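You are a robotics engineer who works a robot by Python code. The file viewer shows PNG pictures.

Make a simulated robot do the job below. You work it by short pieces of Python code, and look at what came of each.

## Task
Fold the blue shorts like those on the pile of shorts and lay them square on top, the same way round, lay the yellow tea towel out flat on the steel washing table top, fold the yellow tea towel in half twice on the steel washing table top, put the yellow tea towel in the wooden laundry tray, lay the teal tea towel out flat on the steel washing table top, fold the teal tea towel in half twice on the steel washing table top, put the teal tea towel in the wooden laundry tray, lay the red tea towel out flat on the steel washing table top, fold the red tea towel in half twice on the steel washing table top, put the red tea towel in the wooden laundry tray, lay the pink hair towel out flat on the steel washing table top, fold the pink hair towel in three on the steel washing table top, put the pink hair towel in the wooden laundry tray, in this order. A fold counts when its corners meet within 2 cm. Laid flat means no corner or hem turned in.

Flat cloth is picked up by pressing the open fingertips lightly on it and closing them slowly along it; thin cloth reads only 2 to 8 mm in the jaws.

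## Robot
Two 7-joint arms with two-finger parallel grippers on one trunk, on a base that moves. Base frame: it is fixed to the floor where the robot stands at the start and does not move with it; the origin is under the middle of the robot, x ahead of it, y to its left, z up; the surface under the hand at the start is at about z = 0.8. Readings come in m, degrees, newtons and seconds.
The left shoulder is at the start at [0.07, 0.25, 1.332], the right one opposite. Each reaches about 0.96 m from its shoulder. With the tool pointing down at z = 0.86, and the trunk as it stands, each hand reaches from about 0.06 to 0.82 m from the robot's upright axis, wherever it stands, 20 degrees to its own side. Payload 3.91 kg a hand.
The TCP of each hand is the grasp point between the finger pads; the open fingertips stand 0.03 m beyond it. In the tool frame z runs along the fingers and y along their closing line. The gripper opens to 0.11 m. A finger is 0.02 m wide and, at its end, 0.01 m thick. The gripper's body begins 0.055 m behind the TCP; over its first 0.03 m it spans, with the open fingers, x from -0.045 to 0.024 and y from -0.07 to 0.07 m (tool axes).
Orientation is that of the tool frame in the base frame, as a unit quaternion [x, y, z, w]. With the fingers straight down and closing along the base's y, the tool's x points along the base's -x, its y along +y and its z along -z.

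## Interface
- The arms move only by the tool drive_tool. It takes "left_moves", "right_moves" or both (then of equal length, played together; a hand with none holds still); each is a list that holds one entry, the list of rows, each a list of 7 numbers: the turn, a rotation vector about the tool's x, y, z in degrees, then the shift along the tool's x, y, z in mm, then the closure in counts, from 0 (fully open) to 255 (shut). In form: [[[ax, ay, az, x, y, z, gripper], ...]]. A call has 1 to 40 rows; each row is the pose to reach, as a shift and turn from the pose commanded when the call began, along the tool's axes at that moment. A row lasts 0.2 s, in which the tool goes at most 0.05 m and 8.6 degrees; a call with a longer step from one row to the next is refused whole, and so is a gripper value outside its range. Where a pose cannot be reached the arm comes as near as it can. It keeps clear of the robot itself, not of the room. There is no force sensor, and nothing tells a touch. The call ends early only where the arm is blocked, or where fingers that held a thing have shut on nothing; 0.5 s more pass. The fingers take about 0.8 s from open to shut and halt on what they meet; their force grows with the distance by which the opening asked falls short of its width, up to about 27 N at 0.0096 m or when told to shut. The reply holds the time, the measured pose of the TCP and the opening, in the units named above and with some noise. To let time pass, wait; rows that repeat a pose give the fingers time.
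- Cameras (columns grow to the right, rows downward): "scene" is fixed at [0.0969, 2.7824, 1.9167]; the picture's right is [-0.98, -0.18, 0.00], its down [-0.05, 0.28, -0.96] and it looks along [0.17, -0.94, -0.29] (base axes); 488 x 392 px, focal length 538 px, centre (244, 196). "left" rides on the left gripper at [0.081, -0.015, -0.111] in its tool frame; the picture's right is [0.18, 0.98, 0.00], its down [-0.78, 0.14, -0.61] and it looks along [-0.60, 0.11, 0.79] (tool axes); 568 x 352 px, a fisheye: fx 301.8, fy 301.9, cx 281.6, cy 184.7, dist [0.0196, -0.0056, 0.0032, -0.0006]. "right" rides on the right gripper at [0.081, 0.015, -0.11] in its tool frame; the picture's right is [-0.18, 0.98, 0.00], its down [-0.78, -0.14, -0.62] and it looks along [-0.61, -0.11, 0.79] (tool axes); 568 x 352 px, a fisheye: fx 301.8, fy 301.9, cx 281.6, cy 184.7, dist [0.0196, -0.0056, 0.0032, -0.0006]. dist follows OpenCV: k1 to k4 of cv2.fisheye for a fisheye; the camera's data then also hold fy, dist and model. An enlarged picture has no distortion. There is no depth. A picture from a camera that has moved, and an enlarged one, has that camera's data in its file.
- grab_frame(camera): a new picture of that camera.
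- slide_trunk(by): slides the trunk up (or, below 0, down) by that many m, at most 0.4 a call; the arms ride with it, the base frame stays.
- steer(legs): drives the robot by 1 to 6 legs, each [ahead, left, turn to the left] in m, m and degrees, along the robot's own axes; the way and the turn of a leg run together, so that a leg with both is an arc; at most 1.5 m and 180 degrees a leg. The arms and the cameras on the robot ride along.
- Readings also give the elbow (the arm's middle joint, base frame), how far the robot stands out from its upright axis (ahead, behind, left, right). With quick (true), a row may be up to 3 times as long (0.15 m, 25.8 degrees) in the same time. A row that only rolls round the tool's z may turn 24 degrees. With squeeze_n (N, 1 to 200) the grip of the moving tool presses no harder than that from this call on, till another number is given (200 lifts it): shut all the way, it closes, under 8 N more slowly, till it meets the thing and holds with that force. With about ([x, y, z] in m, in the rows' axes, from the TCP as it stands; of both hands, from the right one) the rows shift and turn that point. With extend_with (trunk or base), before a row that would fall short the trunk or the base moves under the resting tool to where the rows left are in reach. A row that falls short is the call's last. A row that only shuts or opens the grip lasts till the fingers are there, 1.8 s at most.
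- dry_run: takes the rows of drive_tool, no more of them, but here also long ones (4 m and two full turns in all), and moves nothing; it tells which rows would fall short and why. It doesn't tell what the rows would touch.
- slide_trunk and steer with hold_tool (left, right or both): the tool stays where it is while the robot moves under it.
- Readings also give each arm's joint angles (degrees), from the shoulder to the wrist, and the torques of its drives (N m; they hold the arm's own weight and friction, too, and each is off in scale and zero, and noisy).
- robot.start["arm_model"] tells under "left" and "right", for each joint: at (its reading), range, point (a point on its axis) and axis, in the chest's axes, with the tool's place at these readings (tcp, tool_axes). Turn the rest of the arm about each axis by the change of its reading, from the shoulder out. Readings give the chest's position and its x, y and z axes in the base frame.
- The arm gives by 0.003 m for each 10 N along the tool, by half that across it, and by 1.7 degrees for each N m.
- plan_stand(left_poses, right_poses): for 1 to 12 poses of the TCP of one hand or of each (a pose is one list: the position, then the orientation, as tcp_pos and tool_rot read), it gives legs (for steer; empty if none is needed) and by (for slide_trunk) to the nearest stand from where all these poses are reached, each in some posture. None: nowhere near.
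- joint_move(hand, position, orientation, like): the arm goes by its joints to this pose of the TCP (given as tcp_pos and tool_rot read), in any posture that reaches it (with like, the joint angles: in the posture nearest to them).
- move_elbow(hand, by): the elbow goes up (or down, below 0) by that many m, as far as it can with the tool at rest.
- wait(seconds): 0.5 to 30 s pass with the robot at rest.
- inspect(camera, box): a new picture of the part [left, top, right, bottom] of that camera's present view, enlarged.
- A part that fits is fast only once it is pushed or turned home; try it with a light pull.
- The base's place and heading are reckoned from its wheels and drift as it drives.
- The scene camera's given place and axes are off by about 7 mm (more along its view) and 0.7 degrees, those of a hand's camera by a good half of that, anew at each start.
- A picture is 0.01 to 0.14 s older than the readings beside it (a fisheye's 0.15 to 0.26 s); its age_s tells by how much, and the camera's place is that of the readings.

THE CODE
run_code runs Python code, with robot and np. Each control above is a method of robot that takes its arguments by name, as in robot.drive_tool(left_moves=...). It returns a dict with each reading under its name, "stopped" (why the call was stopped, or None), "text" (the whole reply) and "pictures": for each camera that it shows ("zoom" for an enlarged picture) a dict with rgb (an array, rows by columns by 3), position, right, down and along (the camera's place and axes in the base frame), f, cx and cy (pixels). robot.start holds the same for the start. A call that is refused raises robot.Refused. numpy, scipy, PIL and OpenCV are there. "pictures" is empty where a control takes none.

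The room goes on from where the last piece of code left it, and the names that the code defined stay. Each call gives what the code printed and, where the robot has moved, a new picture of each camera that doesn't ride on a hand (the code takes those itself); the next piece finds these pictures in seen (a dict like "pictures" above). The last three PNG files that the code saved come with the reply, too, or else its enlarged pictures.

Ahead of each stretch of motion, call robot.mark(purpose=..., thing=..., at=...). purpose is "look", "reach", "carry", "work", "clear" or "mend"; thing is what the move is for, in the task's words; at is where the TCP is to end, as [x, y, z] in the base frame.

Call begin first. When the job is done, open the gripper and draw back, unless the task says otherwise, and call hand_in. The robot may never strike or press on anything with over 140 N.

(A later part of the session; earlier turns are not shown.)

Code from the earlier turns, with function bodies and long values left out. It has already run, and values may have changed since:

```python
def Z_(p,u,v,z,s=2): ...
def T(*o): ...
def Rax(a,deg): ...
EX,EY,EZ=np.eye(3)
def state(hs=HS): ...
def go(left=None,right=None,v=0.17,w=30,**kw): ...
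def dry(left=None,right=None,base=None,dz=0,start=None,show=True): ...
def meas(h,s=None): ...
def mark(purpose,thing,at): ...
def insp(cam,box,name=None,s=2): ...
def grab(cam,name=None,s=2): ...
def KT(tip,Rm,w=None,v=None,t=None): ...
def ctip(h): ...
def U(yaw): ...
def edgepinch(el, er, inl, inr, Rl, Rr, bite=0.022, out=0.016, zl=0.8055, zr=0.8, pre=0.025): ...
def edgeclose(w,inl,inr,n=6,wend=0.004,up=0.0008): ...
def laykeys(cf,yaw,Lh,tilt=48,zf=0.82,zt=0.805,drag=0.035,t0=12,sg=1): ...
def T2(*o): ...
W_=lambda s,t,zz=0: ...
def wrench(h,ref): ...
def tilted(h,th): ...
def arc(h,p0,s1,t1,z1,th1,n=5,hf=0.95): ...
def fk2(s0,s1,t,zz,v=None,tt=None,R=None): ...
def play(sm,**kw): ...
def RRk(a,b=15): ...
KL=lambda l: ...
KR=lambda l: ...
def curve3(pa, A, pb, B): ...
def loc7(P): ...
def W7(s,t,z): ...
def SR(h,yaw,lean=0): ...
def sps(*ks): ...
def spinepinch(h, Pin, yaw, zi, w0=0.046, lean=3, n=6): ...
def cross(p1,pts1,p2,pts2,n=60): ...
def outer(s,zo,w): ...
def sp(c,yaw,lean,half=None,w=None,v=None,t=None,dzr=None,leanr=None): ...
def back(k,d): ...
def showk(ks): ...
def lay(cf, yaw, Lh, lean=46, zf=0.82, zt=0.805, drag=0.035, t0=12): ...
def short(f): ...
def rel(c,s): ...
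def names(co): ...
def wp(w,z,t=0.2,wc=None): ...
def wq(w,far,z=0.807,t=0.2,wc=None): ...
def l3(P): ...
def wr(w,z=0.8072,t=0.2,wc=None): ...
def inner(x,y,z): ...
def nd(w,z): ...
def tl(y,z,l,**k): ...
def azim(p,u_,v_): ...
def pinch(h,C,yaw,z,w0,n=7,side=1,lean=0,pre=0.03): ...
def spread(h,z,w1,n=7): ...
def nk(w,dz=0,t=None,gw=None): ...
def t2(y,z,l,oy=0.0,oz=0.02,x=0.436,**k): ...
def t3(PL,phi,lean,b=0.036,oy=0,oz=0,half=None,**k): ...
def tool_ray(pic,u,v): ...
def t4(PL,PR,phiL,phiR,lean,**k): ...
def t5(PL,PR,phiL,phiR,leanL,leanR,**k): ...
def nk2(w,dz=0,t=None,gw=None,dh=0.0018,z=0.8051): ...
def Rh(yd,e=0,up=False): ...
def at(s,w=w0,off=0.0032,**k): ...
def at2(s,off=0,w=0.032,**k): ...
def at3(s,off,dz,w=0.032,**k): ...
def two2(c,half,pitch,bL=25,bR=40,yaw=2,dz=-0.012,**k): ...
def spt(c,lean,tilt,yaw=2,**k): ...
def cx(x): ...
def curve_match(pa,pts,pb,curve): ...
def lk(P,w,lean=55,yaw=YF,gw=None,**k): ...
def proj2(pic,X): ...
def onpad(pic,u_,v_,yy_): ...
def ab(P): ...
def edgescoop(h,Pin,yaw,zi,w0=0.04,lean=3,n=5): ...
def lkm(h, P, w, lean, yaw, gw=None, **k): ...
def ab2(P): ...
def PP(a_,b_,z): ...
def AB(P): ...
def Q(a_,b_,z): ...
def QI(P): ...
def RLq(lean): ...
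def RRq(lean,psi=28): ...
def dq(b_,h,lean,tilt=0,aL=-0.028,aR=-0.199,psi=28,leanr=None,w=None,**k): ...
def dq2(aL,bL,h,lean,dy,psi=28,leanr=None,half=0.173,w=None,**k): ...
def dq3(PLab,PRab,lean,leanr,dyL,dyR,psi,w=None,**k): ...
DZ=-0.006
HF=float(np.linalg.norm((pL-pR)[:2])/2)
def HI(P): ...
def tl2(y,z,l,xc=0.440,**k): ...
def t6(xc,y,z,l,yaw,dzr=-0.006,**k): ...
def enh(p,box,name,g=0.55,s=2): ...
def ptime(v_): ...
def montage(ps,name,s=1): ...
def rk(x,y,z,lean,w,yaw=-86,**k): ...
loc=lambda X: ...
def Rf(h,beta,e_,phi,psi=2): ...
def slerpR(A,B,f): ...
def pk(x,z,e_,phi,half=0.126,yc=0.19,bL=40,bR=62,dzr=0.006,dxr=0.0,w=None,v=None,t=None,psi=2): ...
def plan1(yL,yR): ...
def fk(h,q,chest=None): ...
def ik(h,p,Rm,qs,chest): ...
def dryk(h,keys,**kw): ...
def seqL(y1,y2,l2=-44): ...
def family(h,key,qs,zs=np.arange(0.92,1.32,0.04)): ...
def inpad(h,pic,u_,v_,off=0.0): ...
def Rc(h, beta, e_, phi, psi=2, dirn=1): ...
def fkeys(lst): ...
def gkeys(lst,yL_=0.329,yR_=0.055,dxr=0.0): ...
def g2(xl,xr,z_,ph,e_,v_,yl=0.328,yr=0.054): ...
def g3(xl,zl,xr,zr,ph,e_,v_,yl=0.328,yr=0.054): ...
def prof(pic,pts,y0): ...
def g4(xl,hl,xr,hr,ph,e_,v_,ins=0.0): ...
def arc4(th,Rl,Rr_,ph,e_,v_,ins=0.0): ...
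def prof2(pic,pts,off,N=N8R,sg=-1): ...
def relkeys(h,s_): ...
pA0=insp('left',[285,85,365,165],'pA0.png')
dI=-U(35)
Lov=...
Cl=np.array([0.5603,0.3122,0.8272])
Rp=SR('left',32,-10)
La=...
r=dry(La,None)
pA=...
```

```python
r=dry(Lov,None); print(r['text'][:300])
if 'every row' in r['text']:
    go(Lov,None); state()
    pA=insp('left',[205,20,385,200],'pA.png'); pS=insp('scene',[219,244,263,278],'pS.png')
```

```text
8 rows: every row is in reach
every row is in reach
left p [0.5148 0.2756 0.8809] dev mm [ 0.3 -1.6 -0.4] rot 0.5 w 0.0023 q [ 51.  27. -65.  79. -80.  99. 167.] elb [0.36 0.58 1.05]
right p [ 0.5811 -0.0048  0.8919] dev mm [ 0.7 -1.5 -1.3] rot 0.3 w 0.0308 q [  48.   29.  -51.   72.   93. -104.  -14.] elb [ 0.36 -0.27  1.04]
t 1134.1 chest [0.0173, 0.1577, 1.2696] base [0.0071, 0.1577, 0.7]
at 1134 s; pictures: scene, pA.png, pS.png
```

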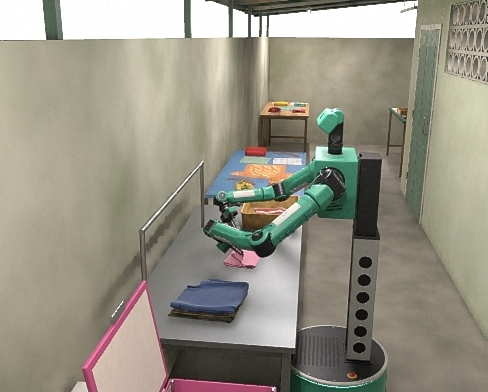

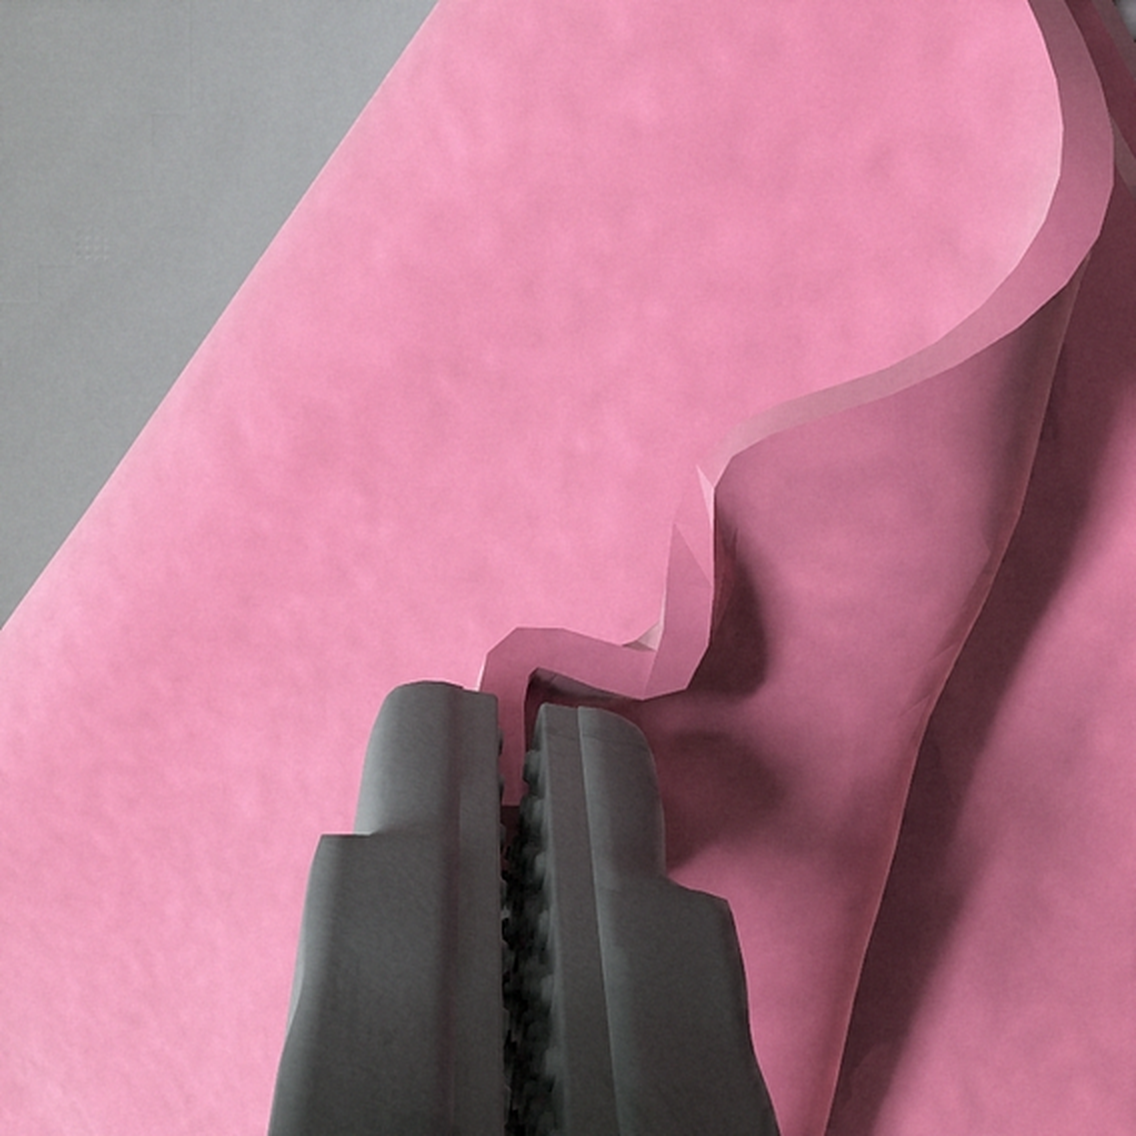

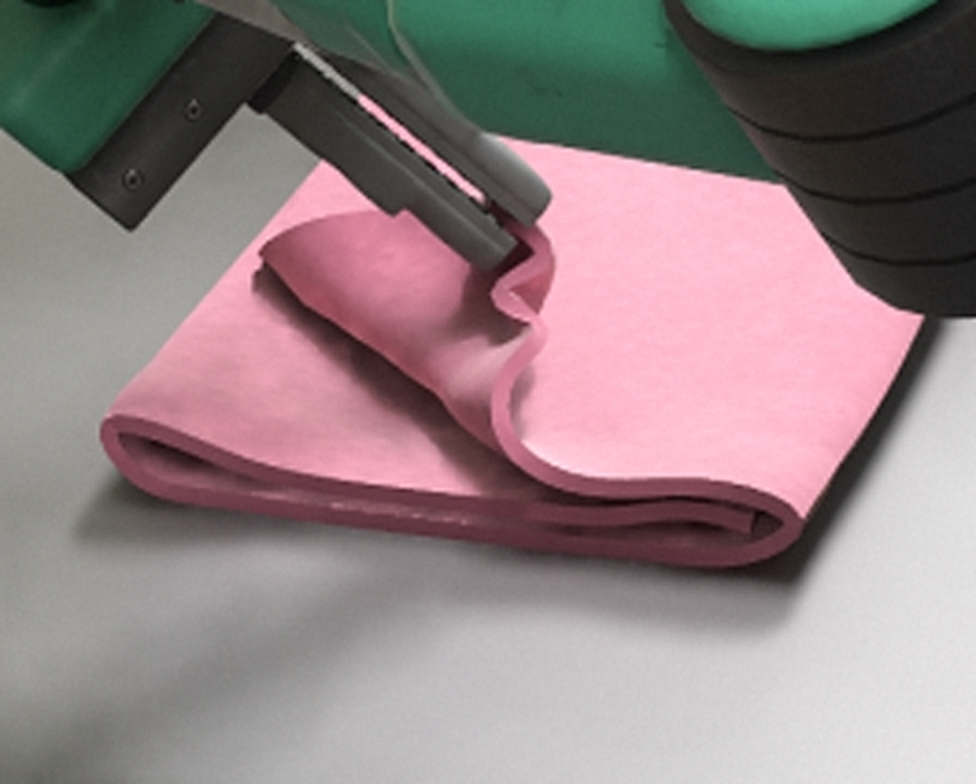

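```python
Rm=SR('left',31,-46); Pe=np.array([0.566,0.3165,0.8335])
n_=Rm[:,1]*np.sign(Rm[2,1]); away=U(31)
La=[KT(Cl+dI*0.052+EZ*0.050,Rm,v=0.07),KT(Cl+dI*0.018+EZ*0.042,Rm,v=0.07),KT(Cl+dI*0.001+EZ*0.022,Rm,v=0.06),KT(Pe,Rm,v=0.04),
    KT(Pe+n_*0.003,Rm,w=0.012,t=0.2),KT(Pe+n_*0.005,Rm,w=0.018,t=0.4),KT(Pe+n_*0.007+away*0.022,Rm,w=0.022,t=0.6),KT(Pe+n_*0.007+away*0.034+EZ*0.03,SR('left',25,-35),w=0.035,t=0.6)]
r=dry(La,None); print(r['text'][:300])
if 'every row' in r['text']:
    go(La,None); state()
    pA=insp('left',[205,40,385,200],'pA.png'); pS=insp('scene',[219,244,263,278],'pS.png'); pz2=insp('right',[170,0,410,170],'pz2.png')
```

```text
19 rows: every row is in reach
every row is in reach
left p [0.6067 0.3372 0.8934] dev mm [ 0.1 -1.6  0.3] rot 0.2 w 0.0355 q [ 62.  26. -72.  64. -84. 101. 151.] elb [0.4  0.57 1.1 ]
right p [ 0.5812 -0.0047  0.8922] dev mm [ 0.8 -1.4 -1. ] rot 0.3 w 0.0308 q [  48.   29.  -51.   72.   93. -104.  -14.] elb [ 0.36 -0.27  1.04]
t 1138.5 chest [0.0176, 0.1579, 1.2697] base [0.0071, 0.1577, 0.7]
at 1139 s; pictures: scene, pA.png, pS.png, pz2.png
```

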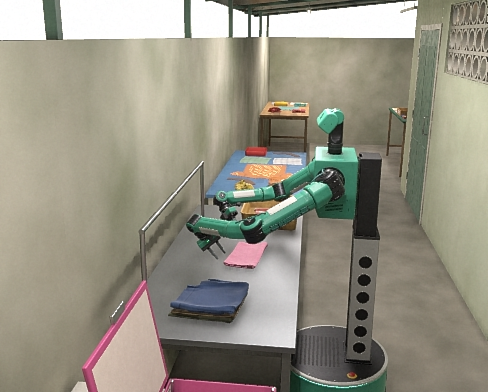

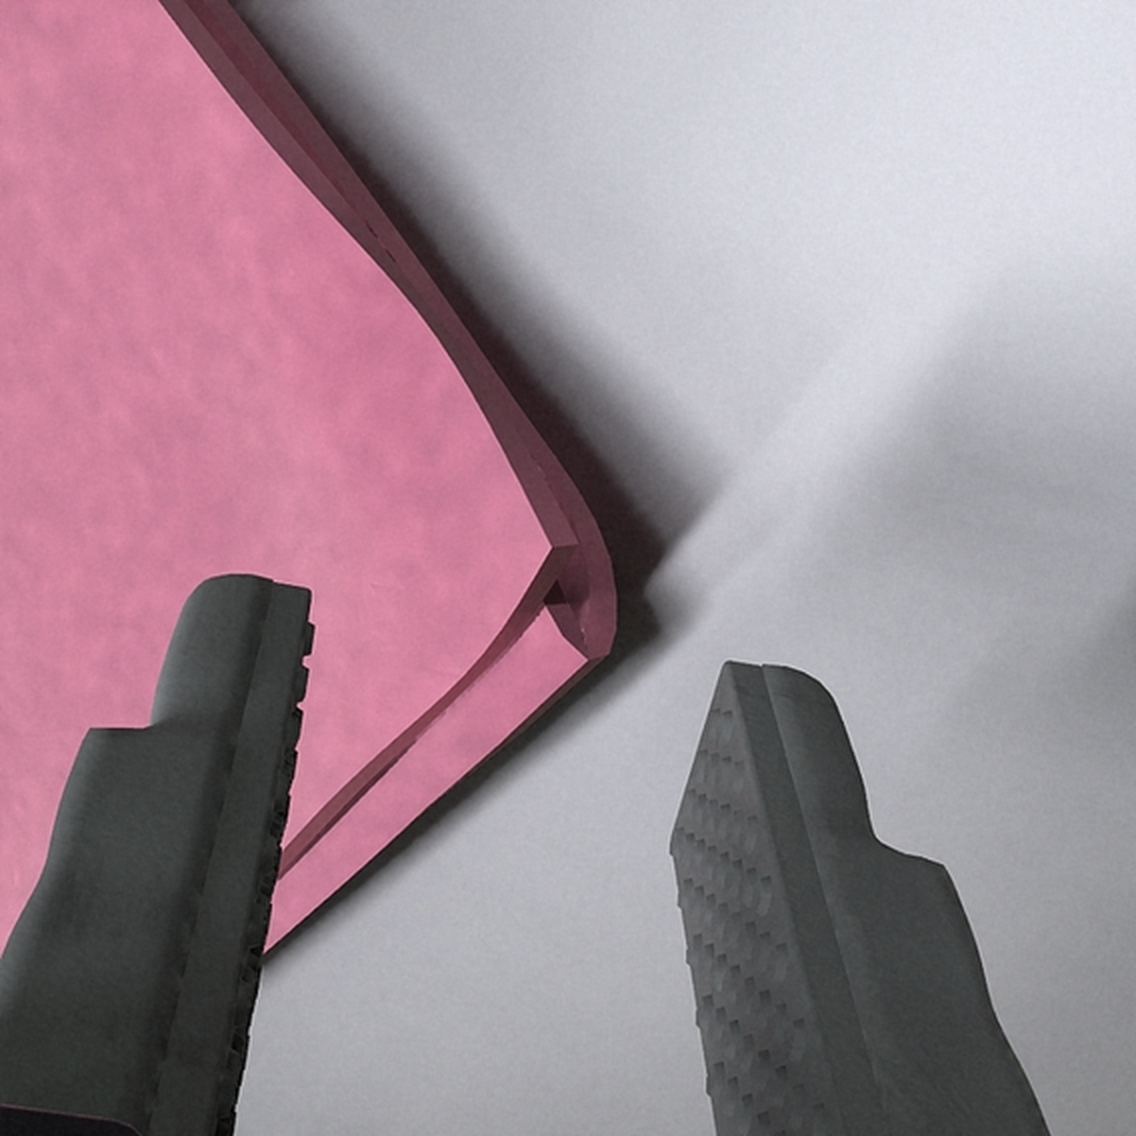

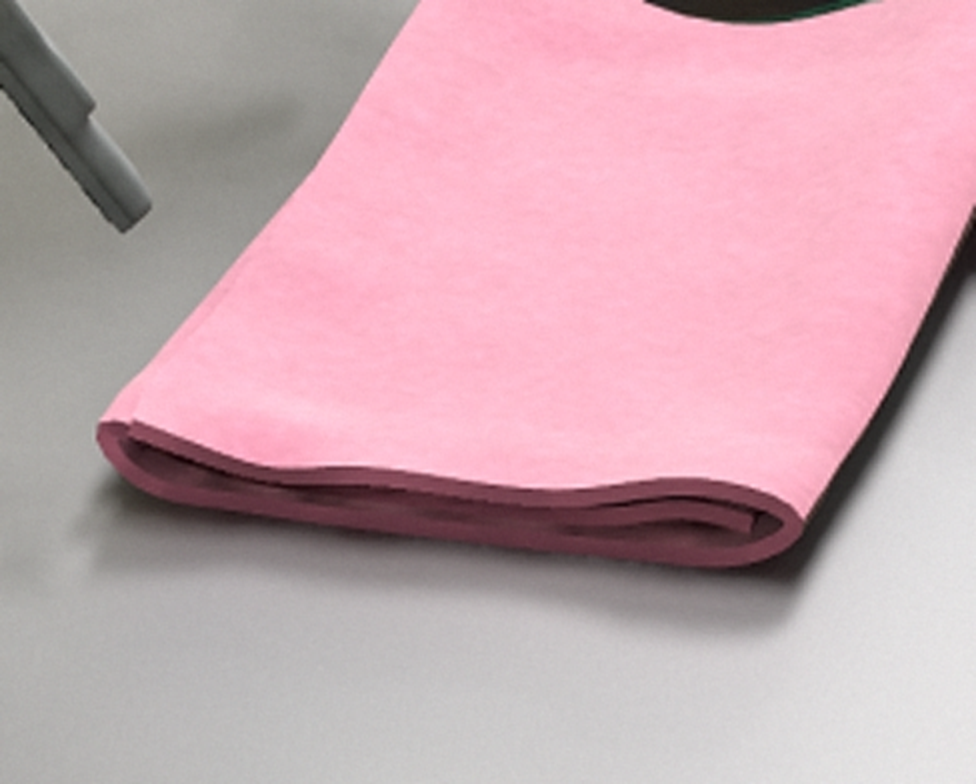

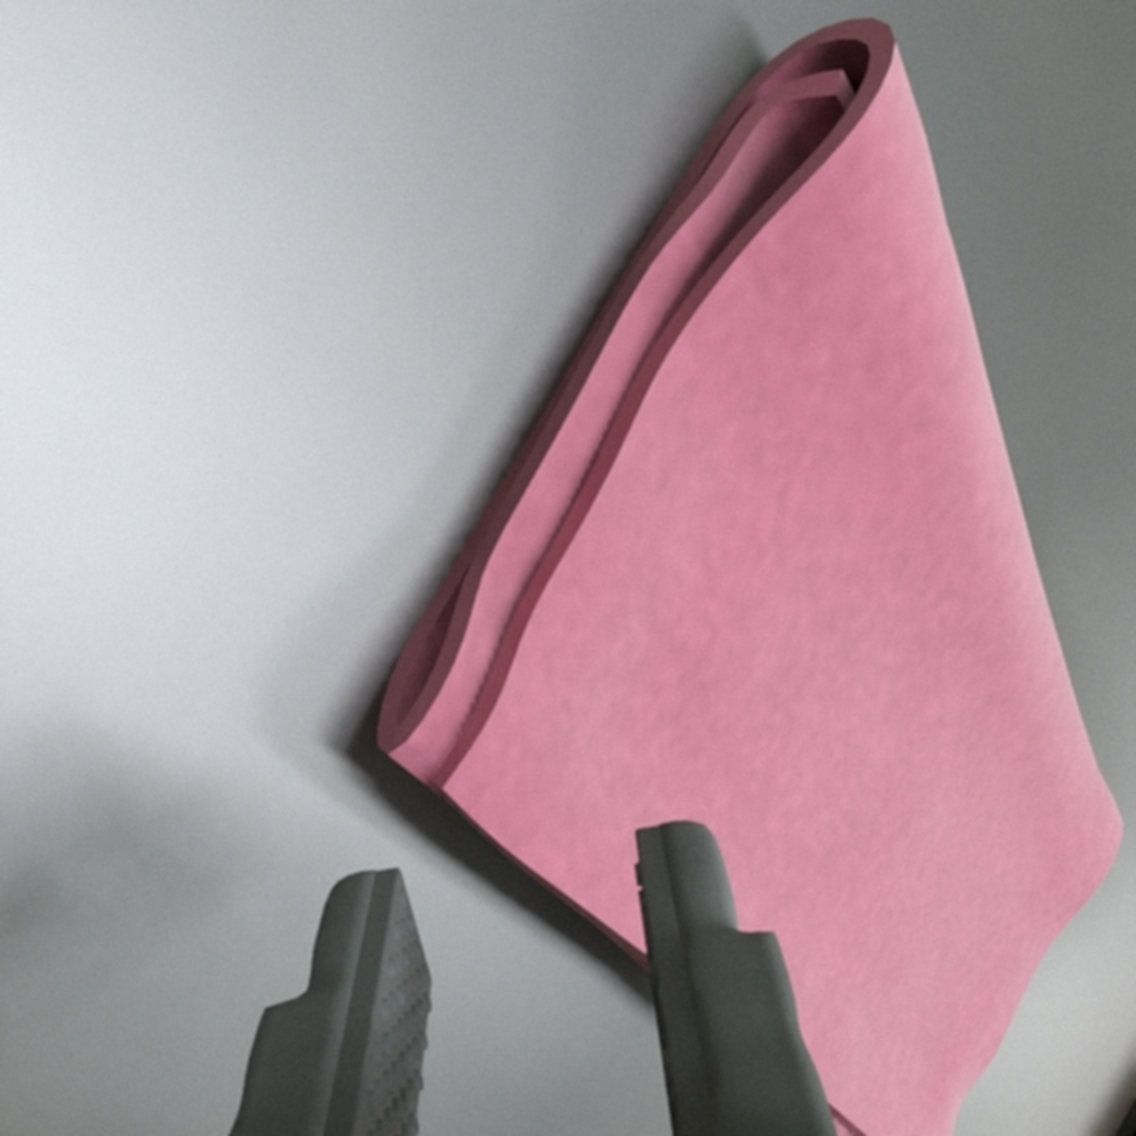

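```python
robot.wait(seconds=1.5)
pr=grab('right','pr.png'); pl=grab('left','pl.png'); pT=insp('scene',[238,188,302,234],'pT.png')
print(HF,DZ)
```

```text
0.0656102546260159 -0.006
at 1140 s; pictures: scene, pr.png, pl.png, pT.png
```

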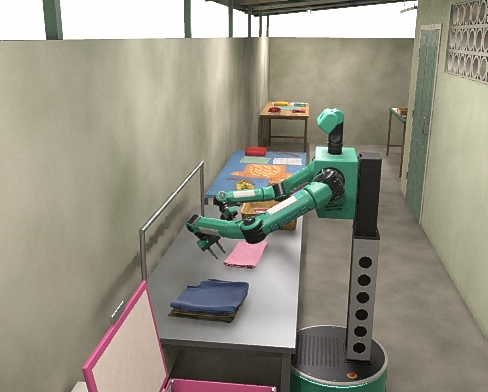

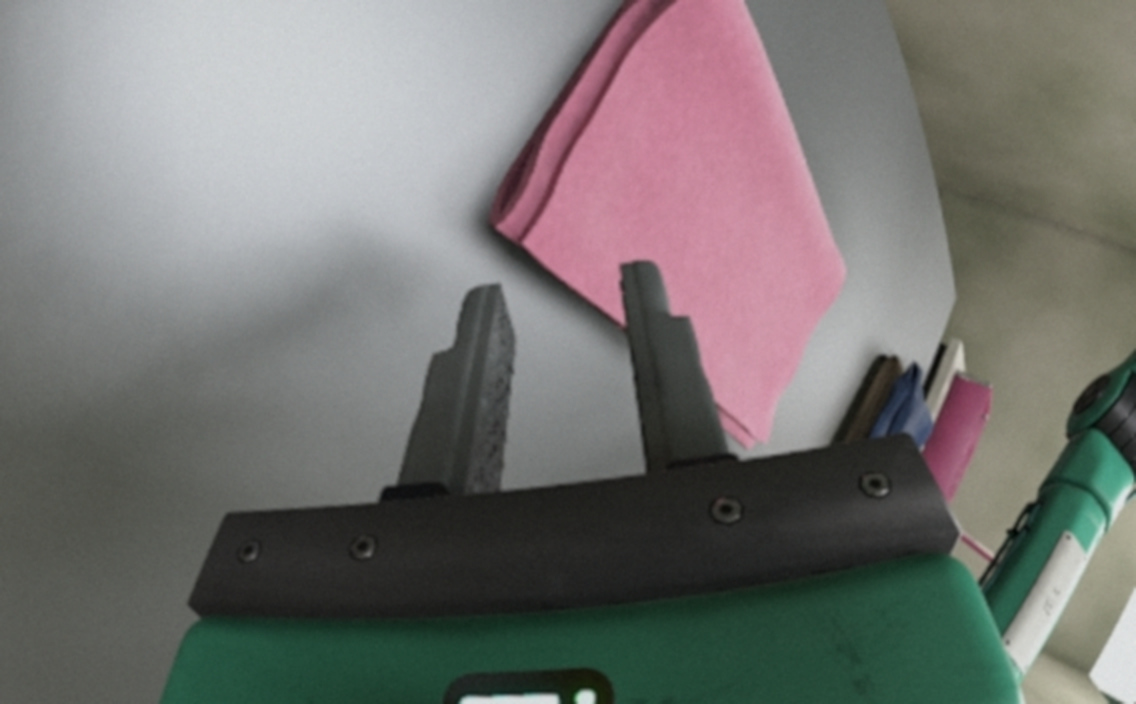

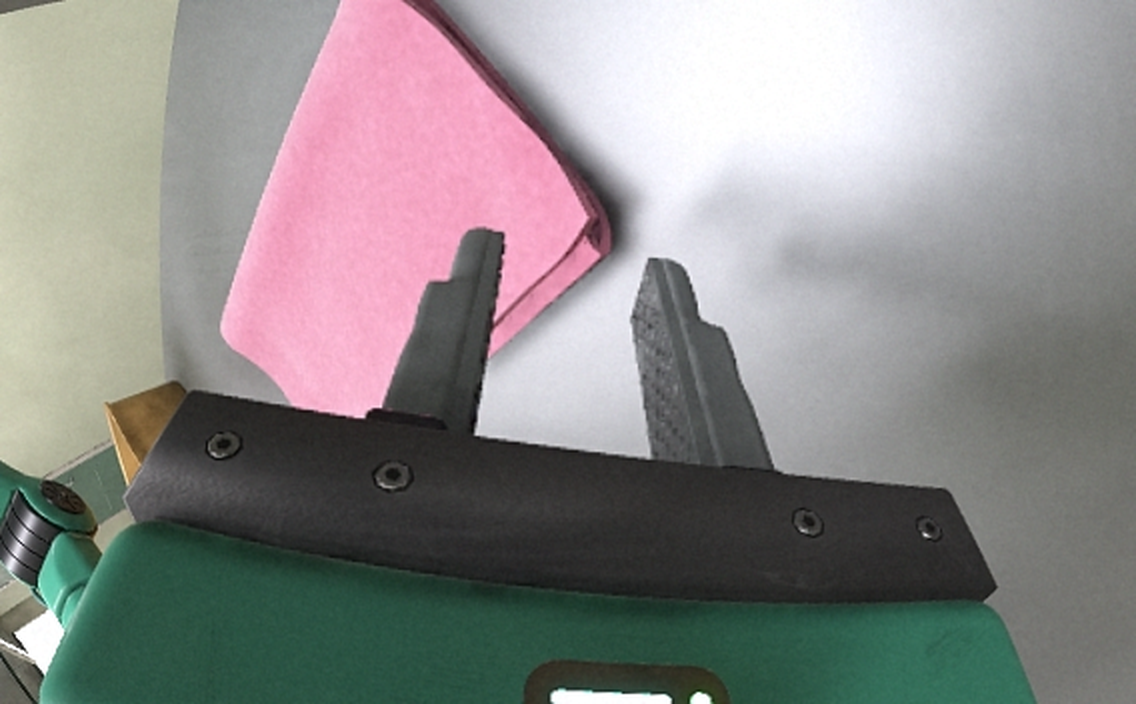

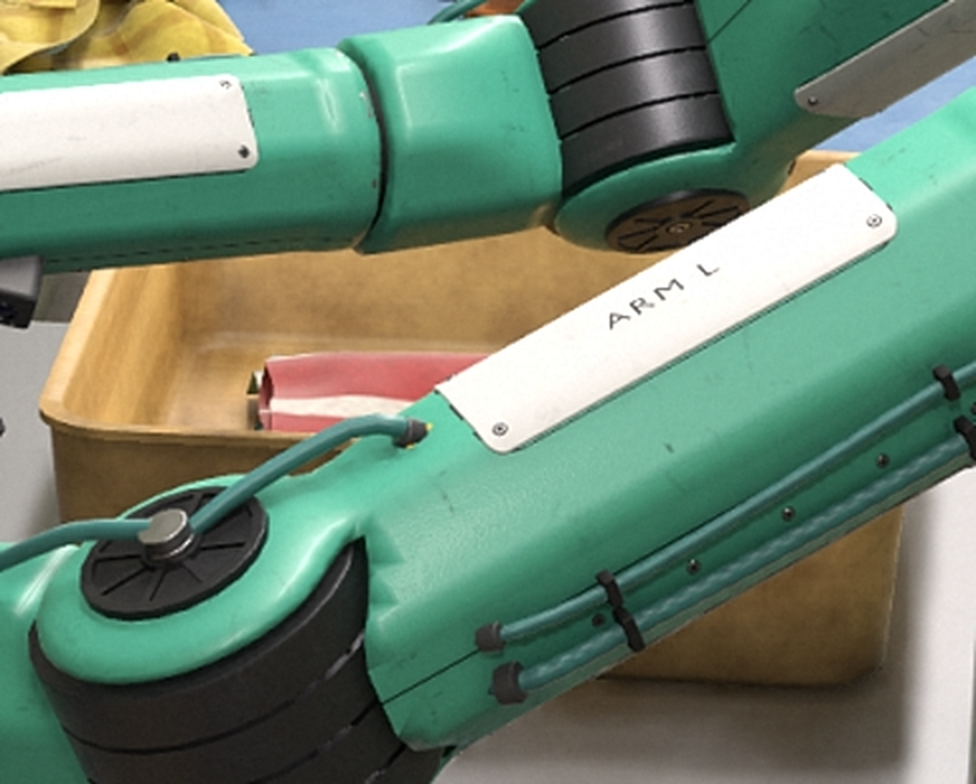

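```python
print('L',[Z_(pA,a,b,0.821).round(4) for a,b in [(597,657),(440,800),(268,950)]],'hem',[Z_(pA,a,b,0.826).round(4) for a,b in [(552,546),(470,675),(285,855)]])
print('R',[Z_(pz2,a,b,0.814).round(4) for a,b in [(385,748),(520,862),(645,965)]])
YW=-6.0; dO=U(YW)
AL=np.array([0.5755,0.250,0.]); AR=np.array([0.5580,0.080,0.])
def fscoop(h,A,zi,inset=0.030,w0=0.040,l0=8,l1=18,n=6):
    Pin=A-dO*inset; Pin[2]=zi
    def f(w,l,dz=0):
        Rm=SR(h,YW,-l); c=dO*np.cos(np.radians(l))-EZ*np.sin(np.radians(l))
        return Pin+c*w/2+EZ*dz,Rm
    ks=[KT(*f(w0,l0,0.026),w=w0,v=0.12),KT(*f(w0,l0,0.008),w=w0,t=0.4),KT(*f(w0,l0),w=w0,t=0.4)]
    cl=[KT(*f(w,l),w=w,t=0.2) for w,l in zip(np.linspace(w0,0.014,n+1)[1:],np.linspace(l0,l1,n+1)[1:])]
    cl+=[KT(*f(0.010,l1,0.0007),w=0.0,t=0.2),KT(*f(0.010,l1,0.0015),w=0.0,t=0.4)]
    return ks,cl
kL,cL=fscoop('left',AL+[0,0.002,0],0.8155); kR,cR=fscoop('right',AR,0.8098)
La=[KT([0.585,0.295,0.868],SR('left',10,-22),w=0.04,v=0.12),kL[0]]; Ra=[KT([0.562,0.035,0.862],SR('right',-22,-26),w=0.04,v=0.12),kR[0]]
r=dry(La+kL[1:]+cL,Ra+kR[1:]+cR); print(r['text'][:300])
if 'every row' in r['text']:
    mark('reach','pink hair towel',[0.56,0.165,0.845])
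    go(La,Ra); state()
    pl=insp('left',[190,40,380,230],'pl.png'); pr=insp('right',[190,40,380,230],'pr.png'); pS=insp('scene',[212,232,268,278],'pS.png')
```

```text
L [array([0.5838, 0.3084, 0.821 ]), array([0.5801, 0.2743, 0.821 ]), array([0.5743, 0.2273, 0.821 ])] hem [array([0.5725, 0.3174, 0.826 ]), array([0.5742, 0.2961, 0.826 ]), array([0.5689, 0.2495, 0.826 ])]
R [array([0.5503, 0.016 , 0.814 ]), array([0.5548, 0.0588, 0.814 ]), array([0.5599, 0.1119, 0.814 ])]
22 rows: every row is in reach
every row is in reach
left p [0.5695 0.2513 0.8679] dev mm [-0.  -1.3 -0.5] rot 0.2 w 0.0382 q [  63.   23.  -83.   86. -108.   89.  144.] elb [0.41 0.55 1.1 ]
right p [0.5529 0.0803 0.8618] dev mm [ 0.9 -0.3 -0.9] rot 0.3 w 0.0386 q [ 51.  25. -68.  91.  62. -96. -24.] elb [ 0.38 -0.24  1.04]
t 1142.3 chest [0.0171, 0.158, 1.2697] base [0.0071, 0.1577, 0.7]
at 1142 s; pictures: scene, pl.png, pr.png, pS.png
```

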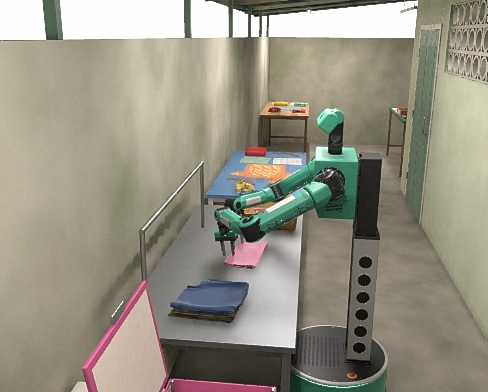

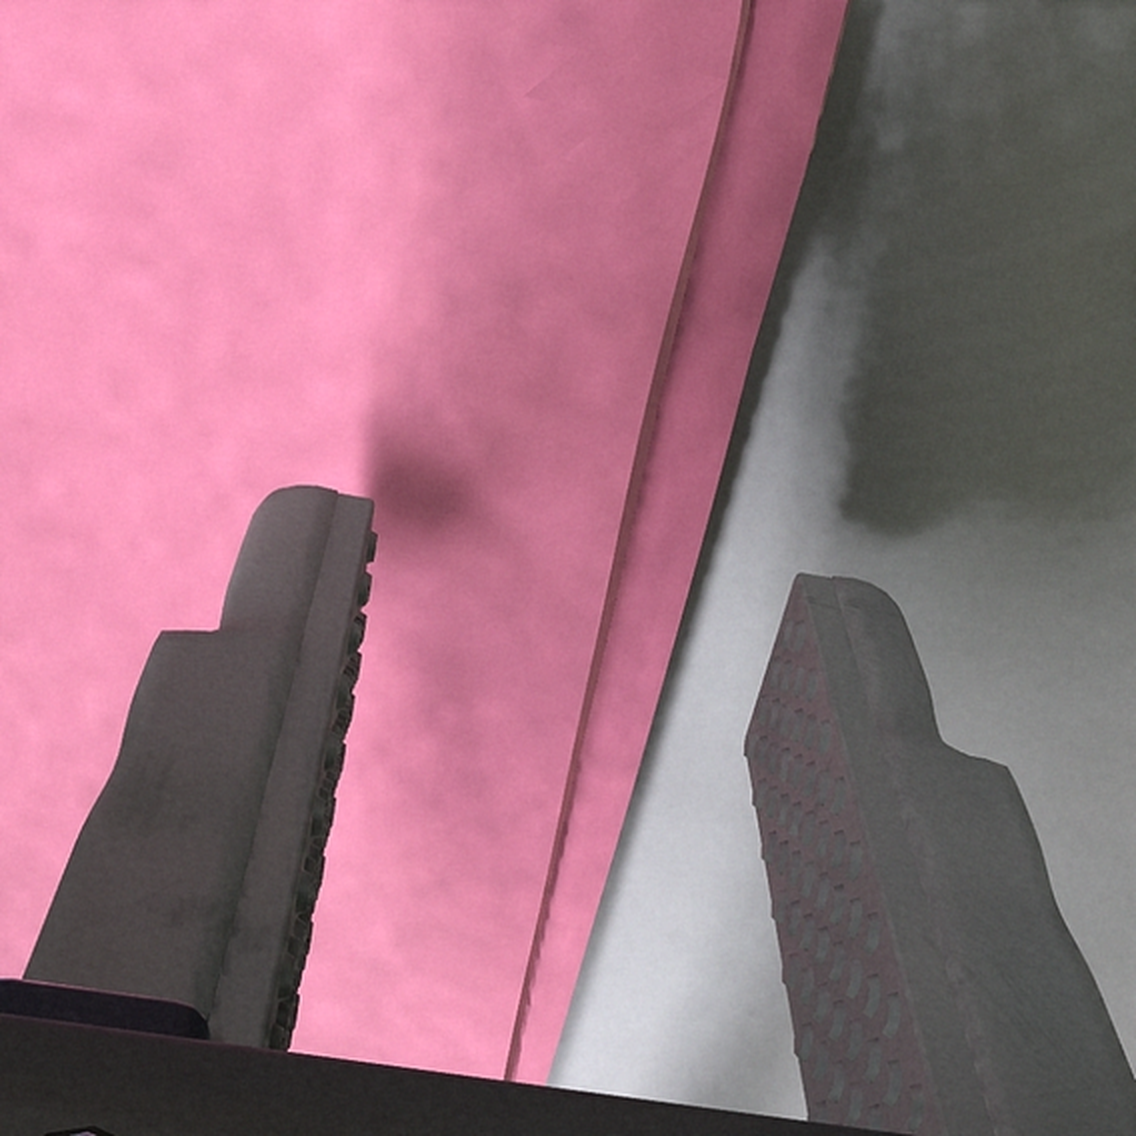

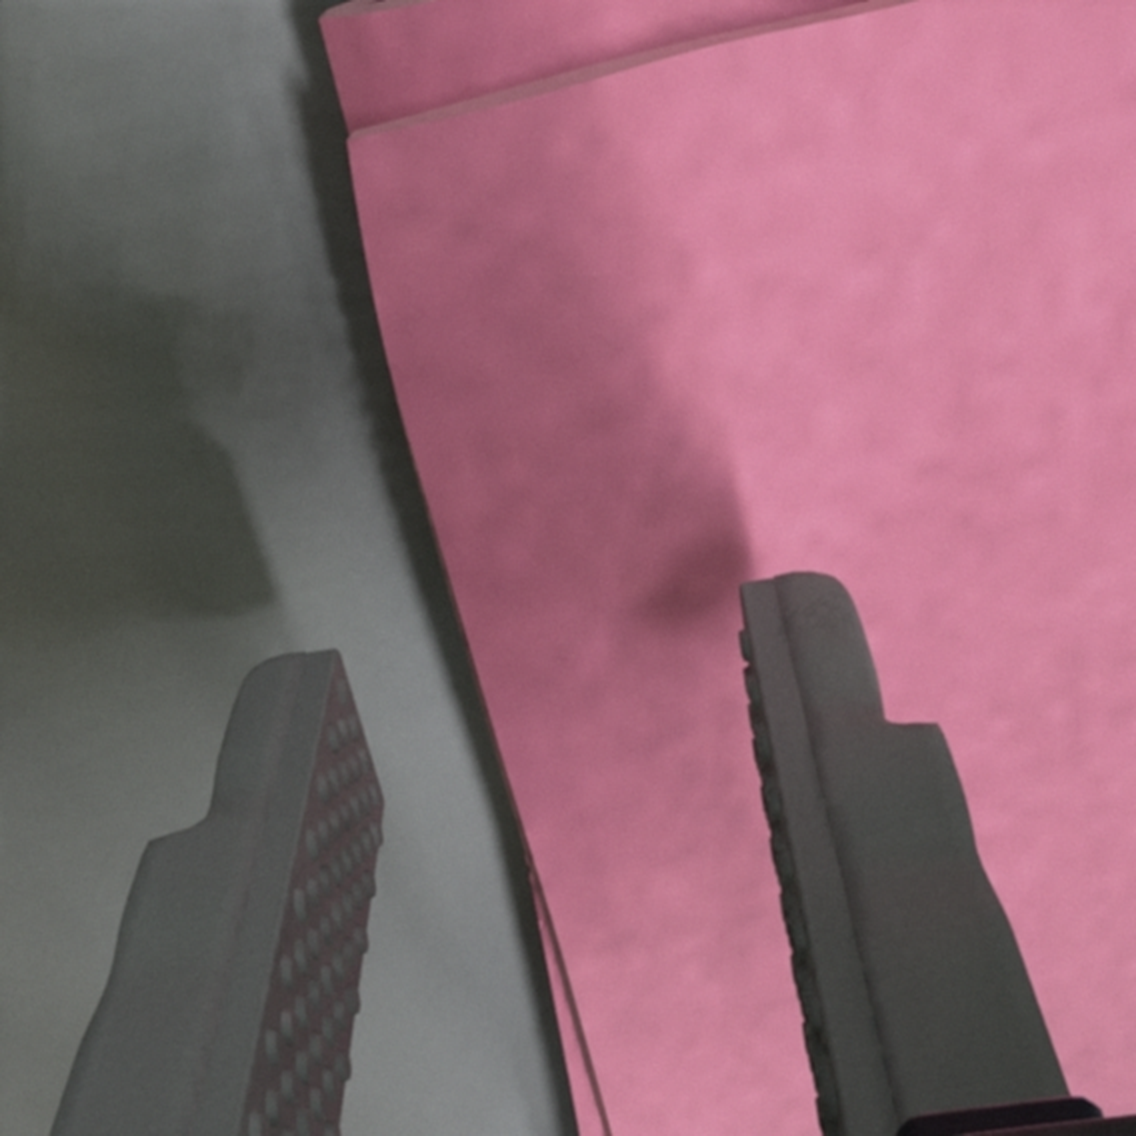

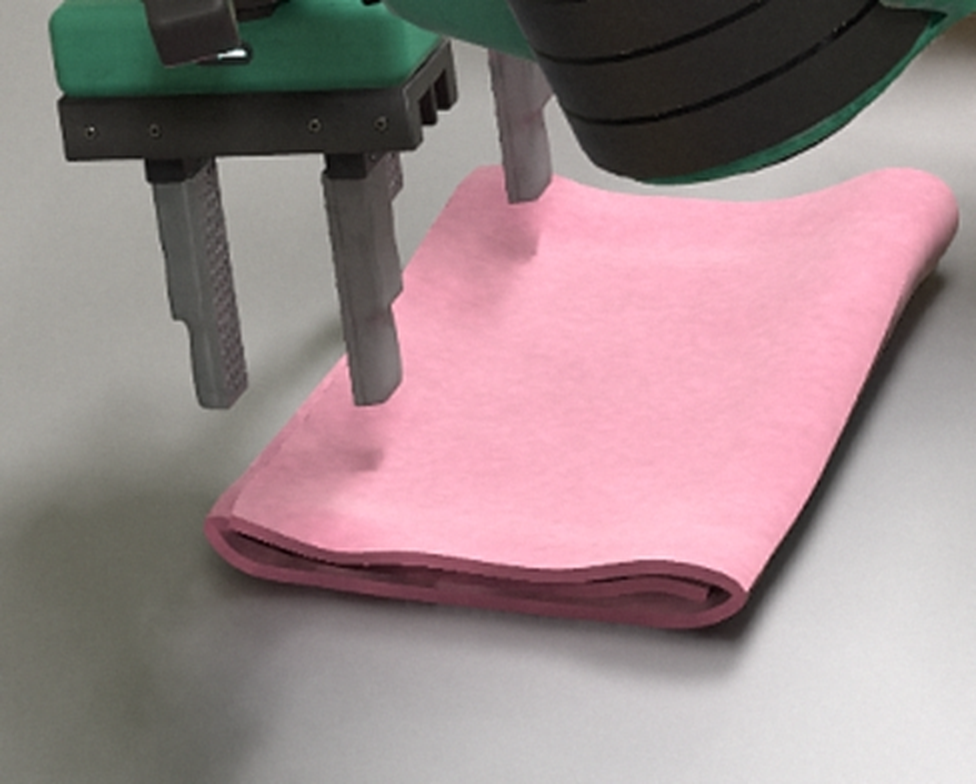

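```python
eL=np.array([Z_(pl,a,b,0.819) for a,b in [(800,190),(728,450),(680,630)]]); hL=np.array([Z_(pl,a,b,0.825) for a,b in [(700,200),(632,460),(597,650)]])
eR=np.array([Z_(pr,a,b,0.817) for a,b in [(395,380),(440,545),(480,690)]])
print(eL.round(4),hL.round(4),eR.round(4))
dl=np.mean((eL-AL)@dO); dr=np.mean((eR-AR)@dO); print(dl,dr)
if abs(dl)<0.005 and abs(dr)<0.005:
    kL,cL=fscoop('left',AL+dO*dl+[0,0.0015,0],0.8158,inset=0.032); kR,cR=fscoop('right',AR+dO*(dr-0.001),0.8100,inset=0.031)
    go(kL[1:]+cL,kR[1:]+cR); state()
    pl=insp('left',[170,10,400,240],'pl.png'); pr=insp('right',[170,10,400,240],'pr.png'); pS=insp('scene',[212,232,268,278],'pS.png')
```

```text
[[0.5807 0.2875 0.819 ]
 [0.5774 0.2622 0.819 ]
 [0.575  0.2413 0.819 ]] [[0.5718 0.2872 0.825 ]
 [0.5682 0.2624 0.825 ]
 [0.5666 0.2408 0.825 ]] [[0.555  0.0499 0.817 ]
 [0.5564 0.0681 0.817 ]
 [0.5578 0.0864 0.817 ]]
0.0007529721085778192 -0.00033643445643993054
left p [0.5584 0.2514 0.8445] dev mm [-0.  -1.9  0.2] rot 0.1 w 0.0086 q [  61.   20.  -83.   78. -102.   93.  140.] elb [0.41 0.54 1.09]
right p [0.541  0.0813 0.839 ] dev mm [ 1.2 -0.6  0.5] rot 0.3 w 0.0082 q [ 49.  23. -67.  84.  69. -99. -28.] elb [ 0.38 -0.22  1.03]
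t 1145.0 chest [0.0168, 0.1581, 1.2697] base [0.0071, 0.1577, 0.7]
at 1145 s; pictures: scene, pl.png, pr.png, pS.png
```

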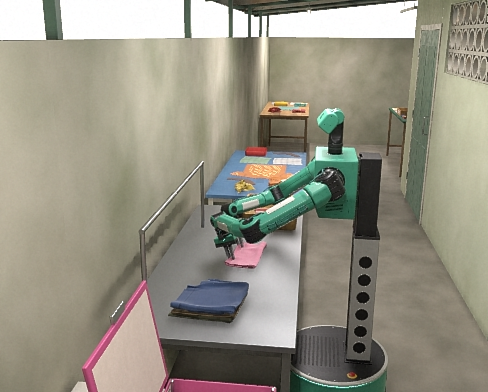

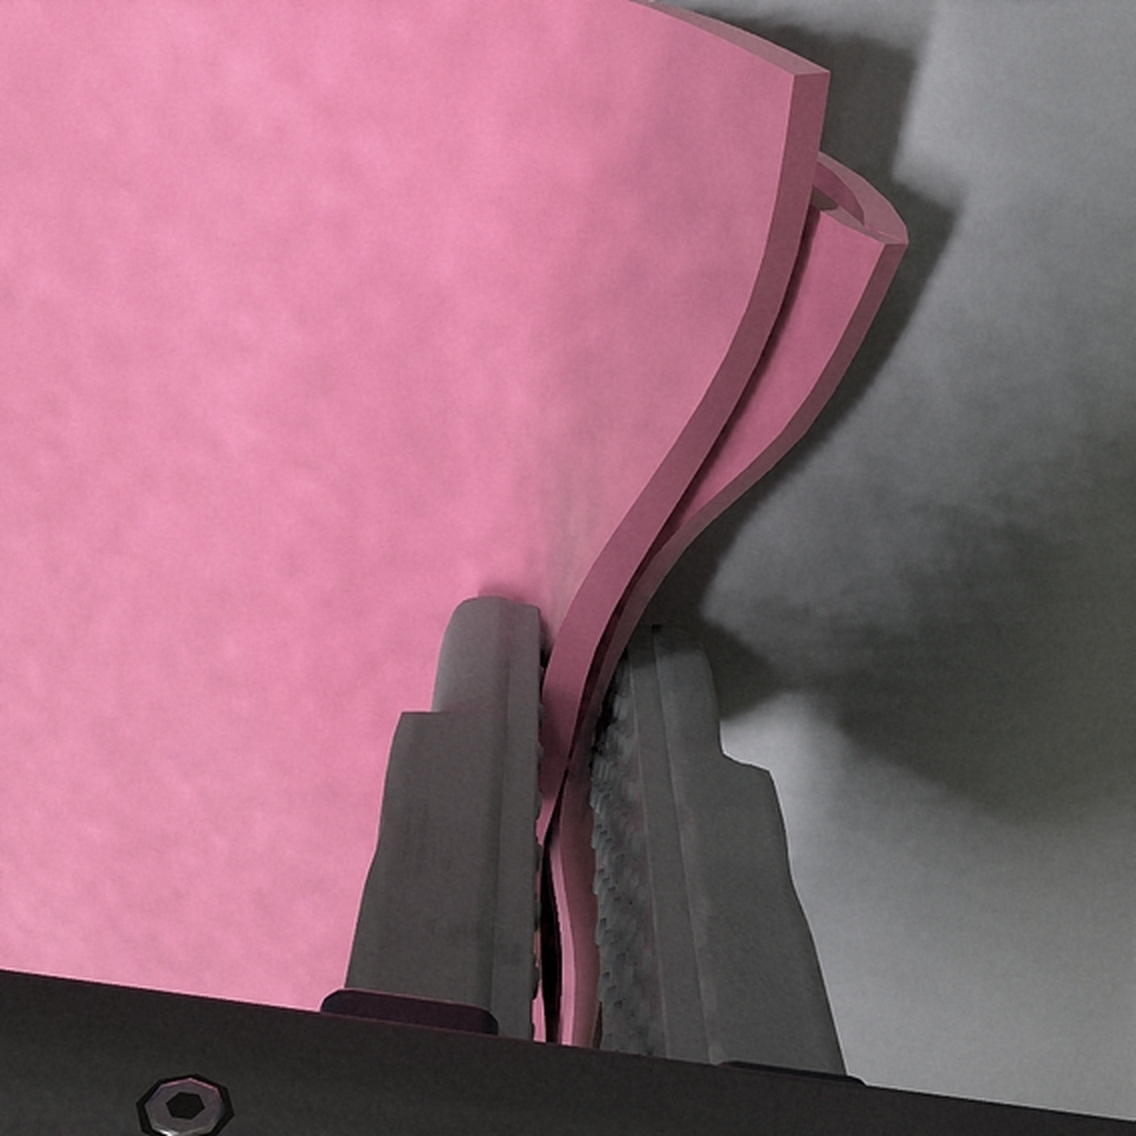

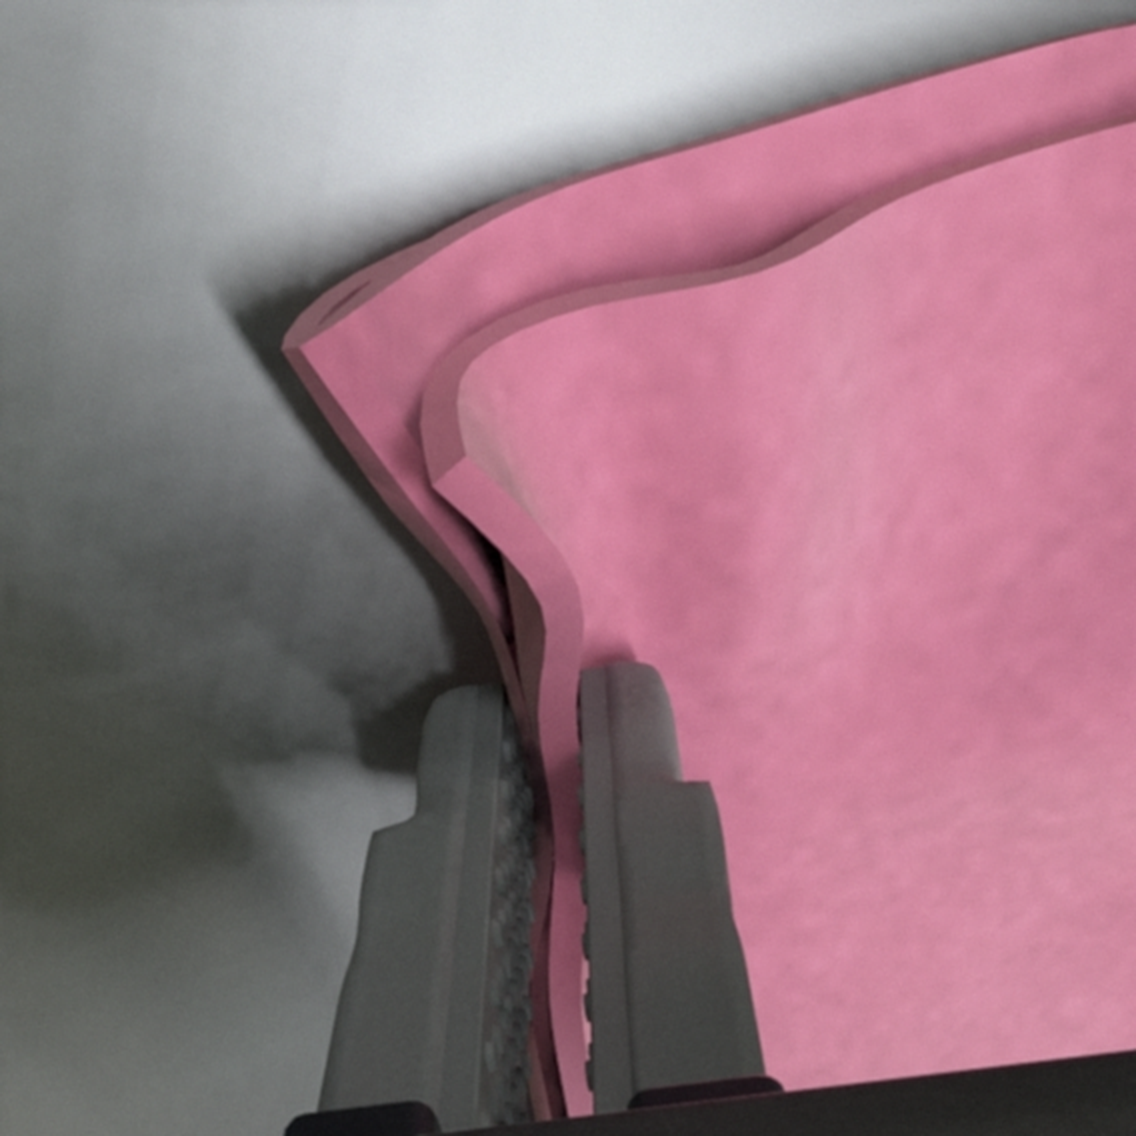

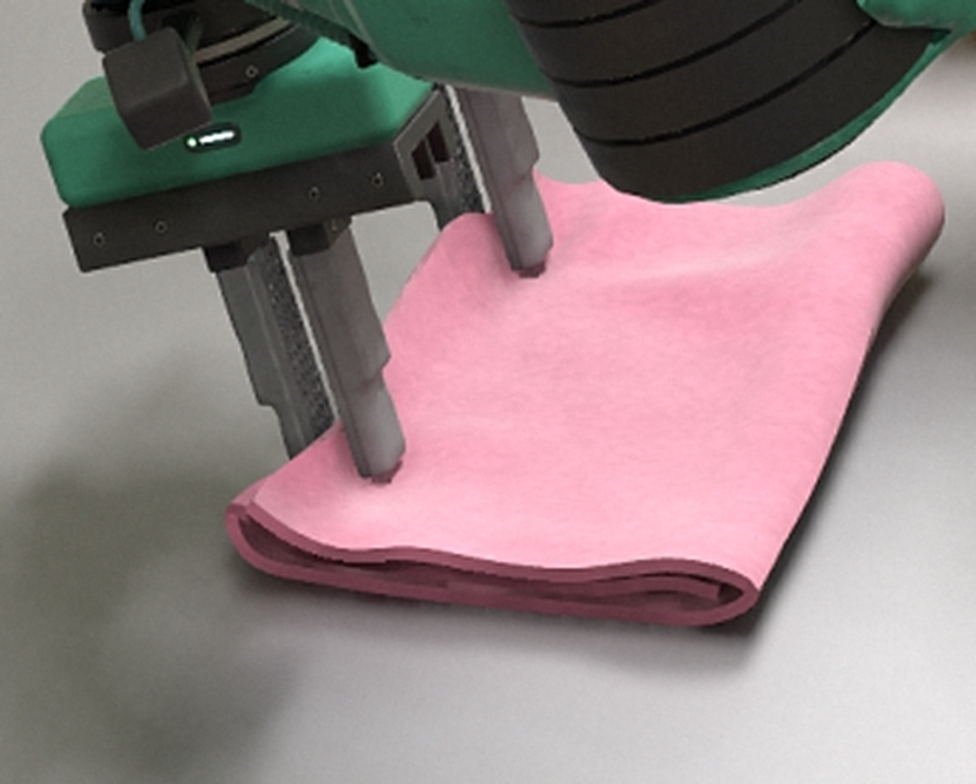

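```python
tL0=ctip('left'); tR0=ctip('right'); c0=(tL0+tR0)/2; print(tL0,tR0,c0)
def pk(c,yaw,lean,v=None,w=None,t=None,dzl=0.0,dzr=0.0):
    Rz=Rax(EZ,yaw-YW); c=np.array(c,float)
    return (KT(c+Rz@(tL0-c0)+EZ*dzl,SR('left',yaw,lean),w=w,v=v,t=t),KT(c+Rz@(tR0-c0)+EZ*dzr,SR('right',yaw,lean),w=w,v=v,t=t))
La,Ra=sps(pk(c0+[-0.002,0,0.02],-6,-26,0.06),pk(c0+[-0.022,0.002,0.065],-6,-28,0.1),pk(c0+[-0.06,0.005,0.115],-5,-16,0.12),pk(c0+[-0.09,0.004,0.165],-3,-2,0.12),pk([0.452,0.12,1.04],0,10,0.14),pk([0.452,0.04,1.085],3,16,0.14))
r=dry(La,Ra); print(r['text'][:300])
if 'every row' in r['text']:
    mark('carry','pink hair towel',[0.49,-0.43,0.89])
    L1,R1=La,Ra
    print([np.round(k['p'],3) for k in La],[np.round(k['p'],3) for k in Ra])
```

```text
[0.5492 0.2543 0.8158] [0.5306 0.0829 0.81  ] [0.5399 0.1686 0.8129]
16 rows: every row is in reach
every row is in reach
[array([0.56 , 0.253, 0.863]), array([0.541, 0.255, 0.907]), array([0.496, 0.259, 0.96 ]), array([0.456, 0.259, 1.011]), array([0.447, 0.206, 1.072]), array([0.44 , 0.126, 1.117])] [array([0.542, 0.082, 0.857]), array([0.523, 0.083, 0.901]), array([0.48 , 0.087, 0.954]), array([0.446, 0.086, 1.005]), array([0.447, 0.034, 1.067]), array([ 0.448, -0.047,  1.111])]
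at 1145 s; pictures: scene
```

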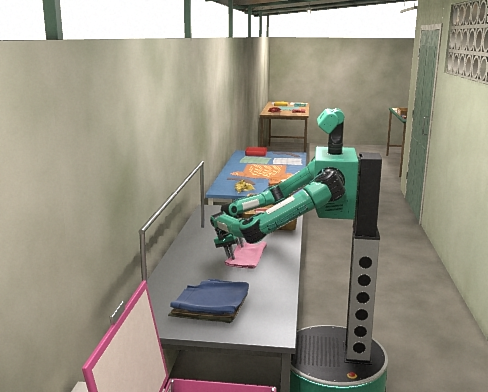

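```python
sh=np.array([0,0.448,0])
L2,R2=sps(pk(np.array([0.40,-0.42,1.03])+sh,3,8,0.1),pk(np.array([0.39,-0.42,0.99])+sh,3,0,0.1),pk(np.array([0.43,-0.42,0.935])+sh,3,-14,0.1),pk(np.array([0.485,-0.42,0.865])+sh,3,-26,0.1),pk(np.array([0.51,-0.42,0.88])+sh,3,-20,0.1),pk(np.array([0.50,-0.42,1.0])+sh,3,0,0.1))
r=dry(L1+L2,R1+R2); print(r['text'][:500])
```

```text
38 rows: left hand would fall short: row 18, 19, 20, 21, 22, 23 (row 18: the arm would meet the robot's body; short by 0.02 m and 2.0 degrees; another posture of the arm reaches the last pose; with extend_with the robot looks for a place from which the rows are in reach)
left hand would fall short: row 18, 19, 20, 21, 22, 23 (row 18: the arm would meet the robot's body; short by 0.02 m and 2.0 degrees; another posture of the arm reaches the last pose; with extend_with the robot looks for a place from which the rows are in reach)
at 1145 s; pictures: scene
```

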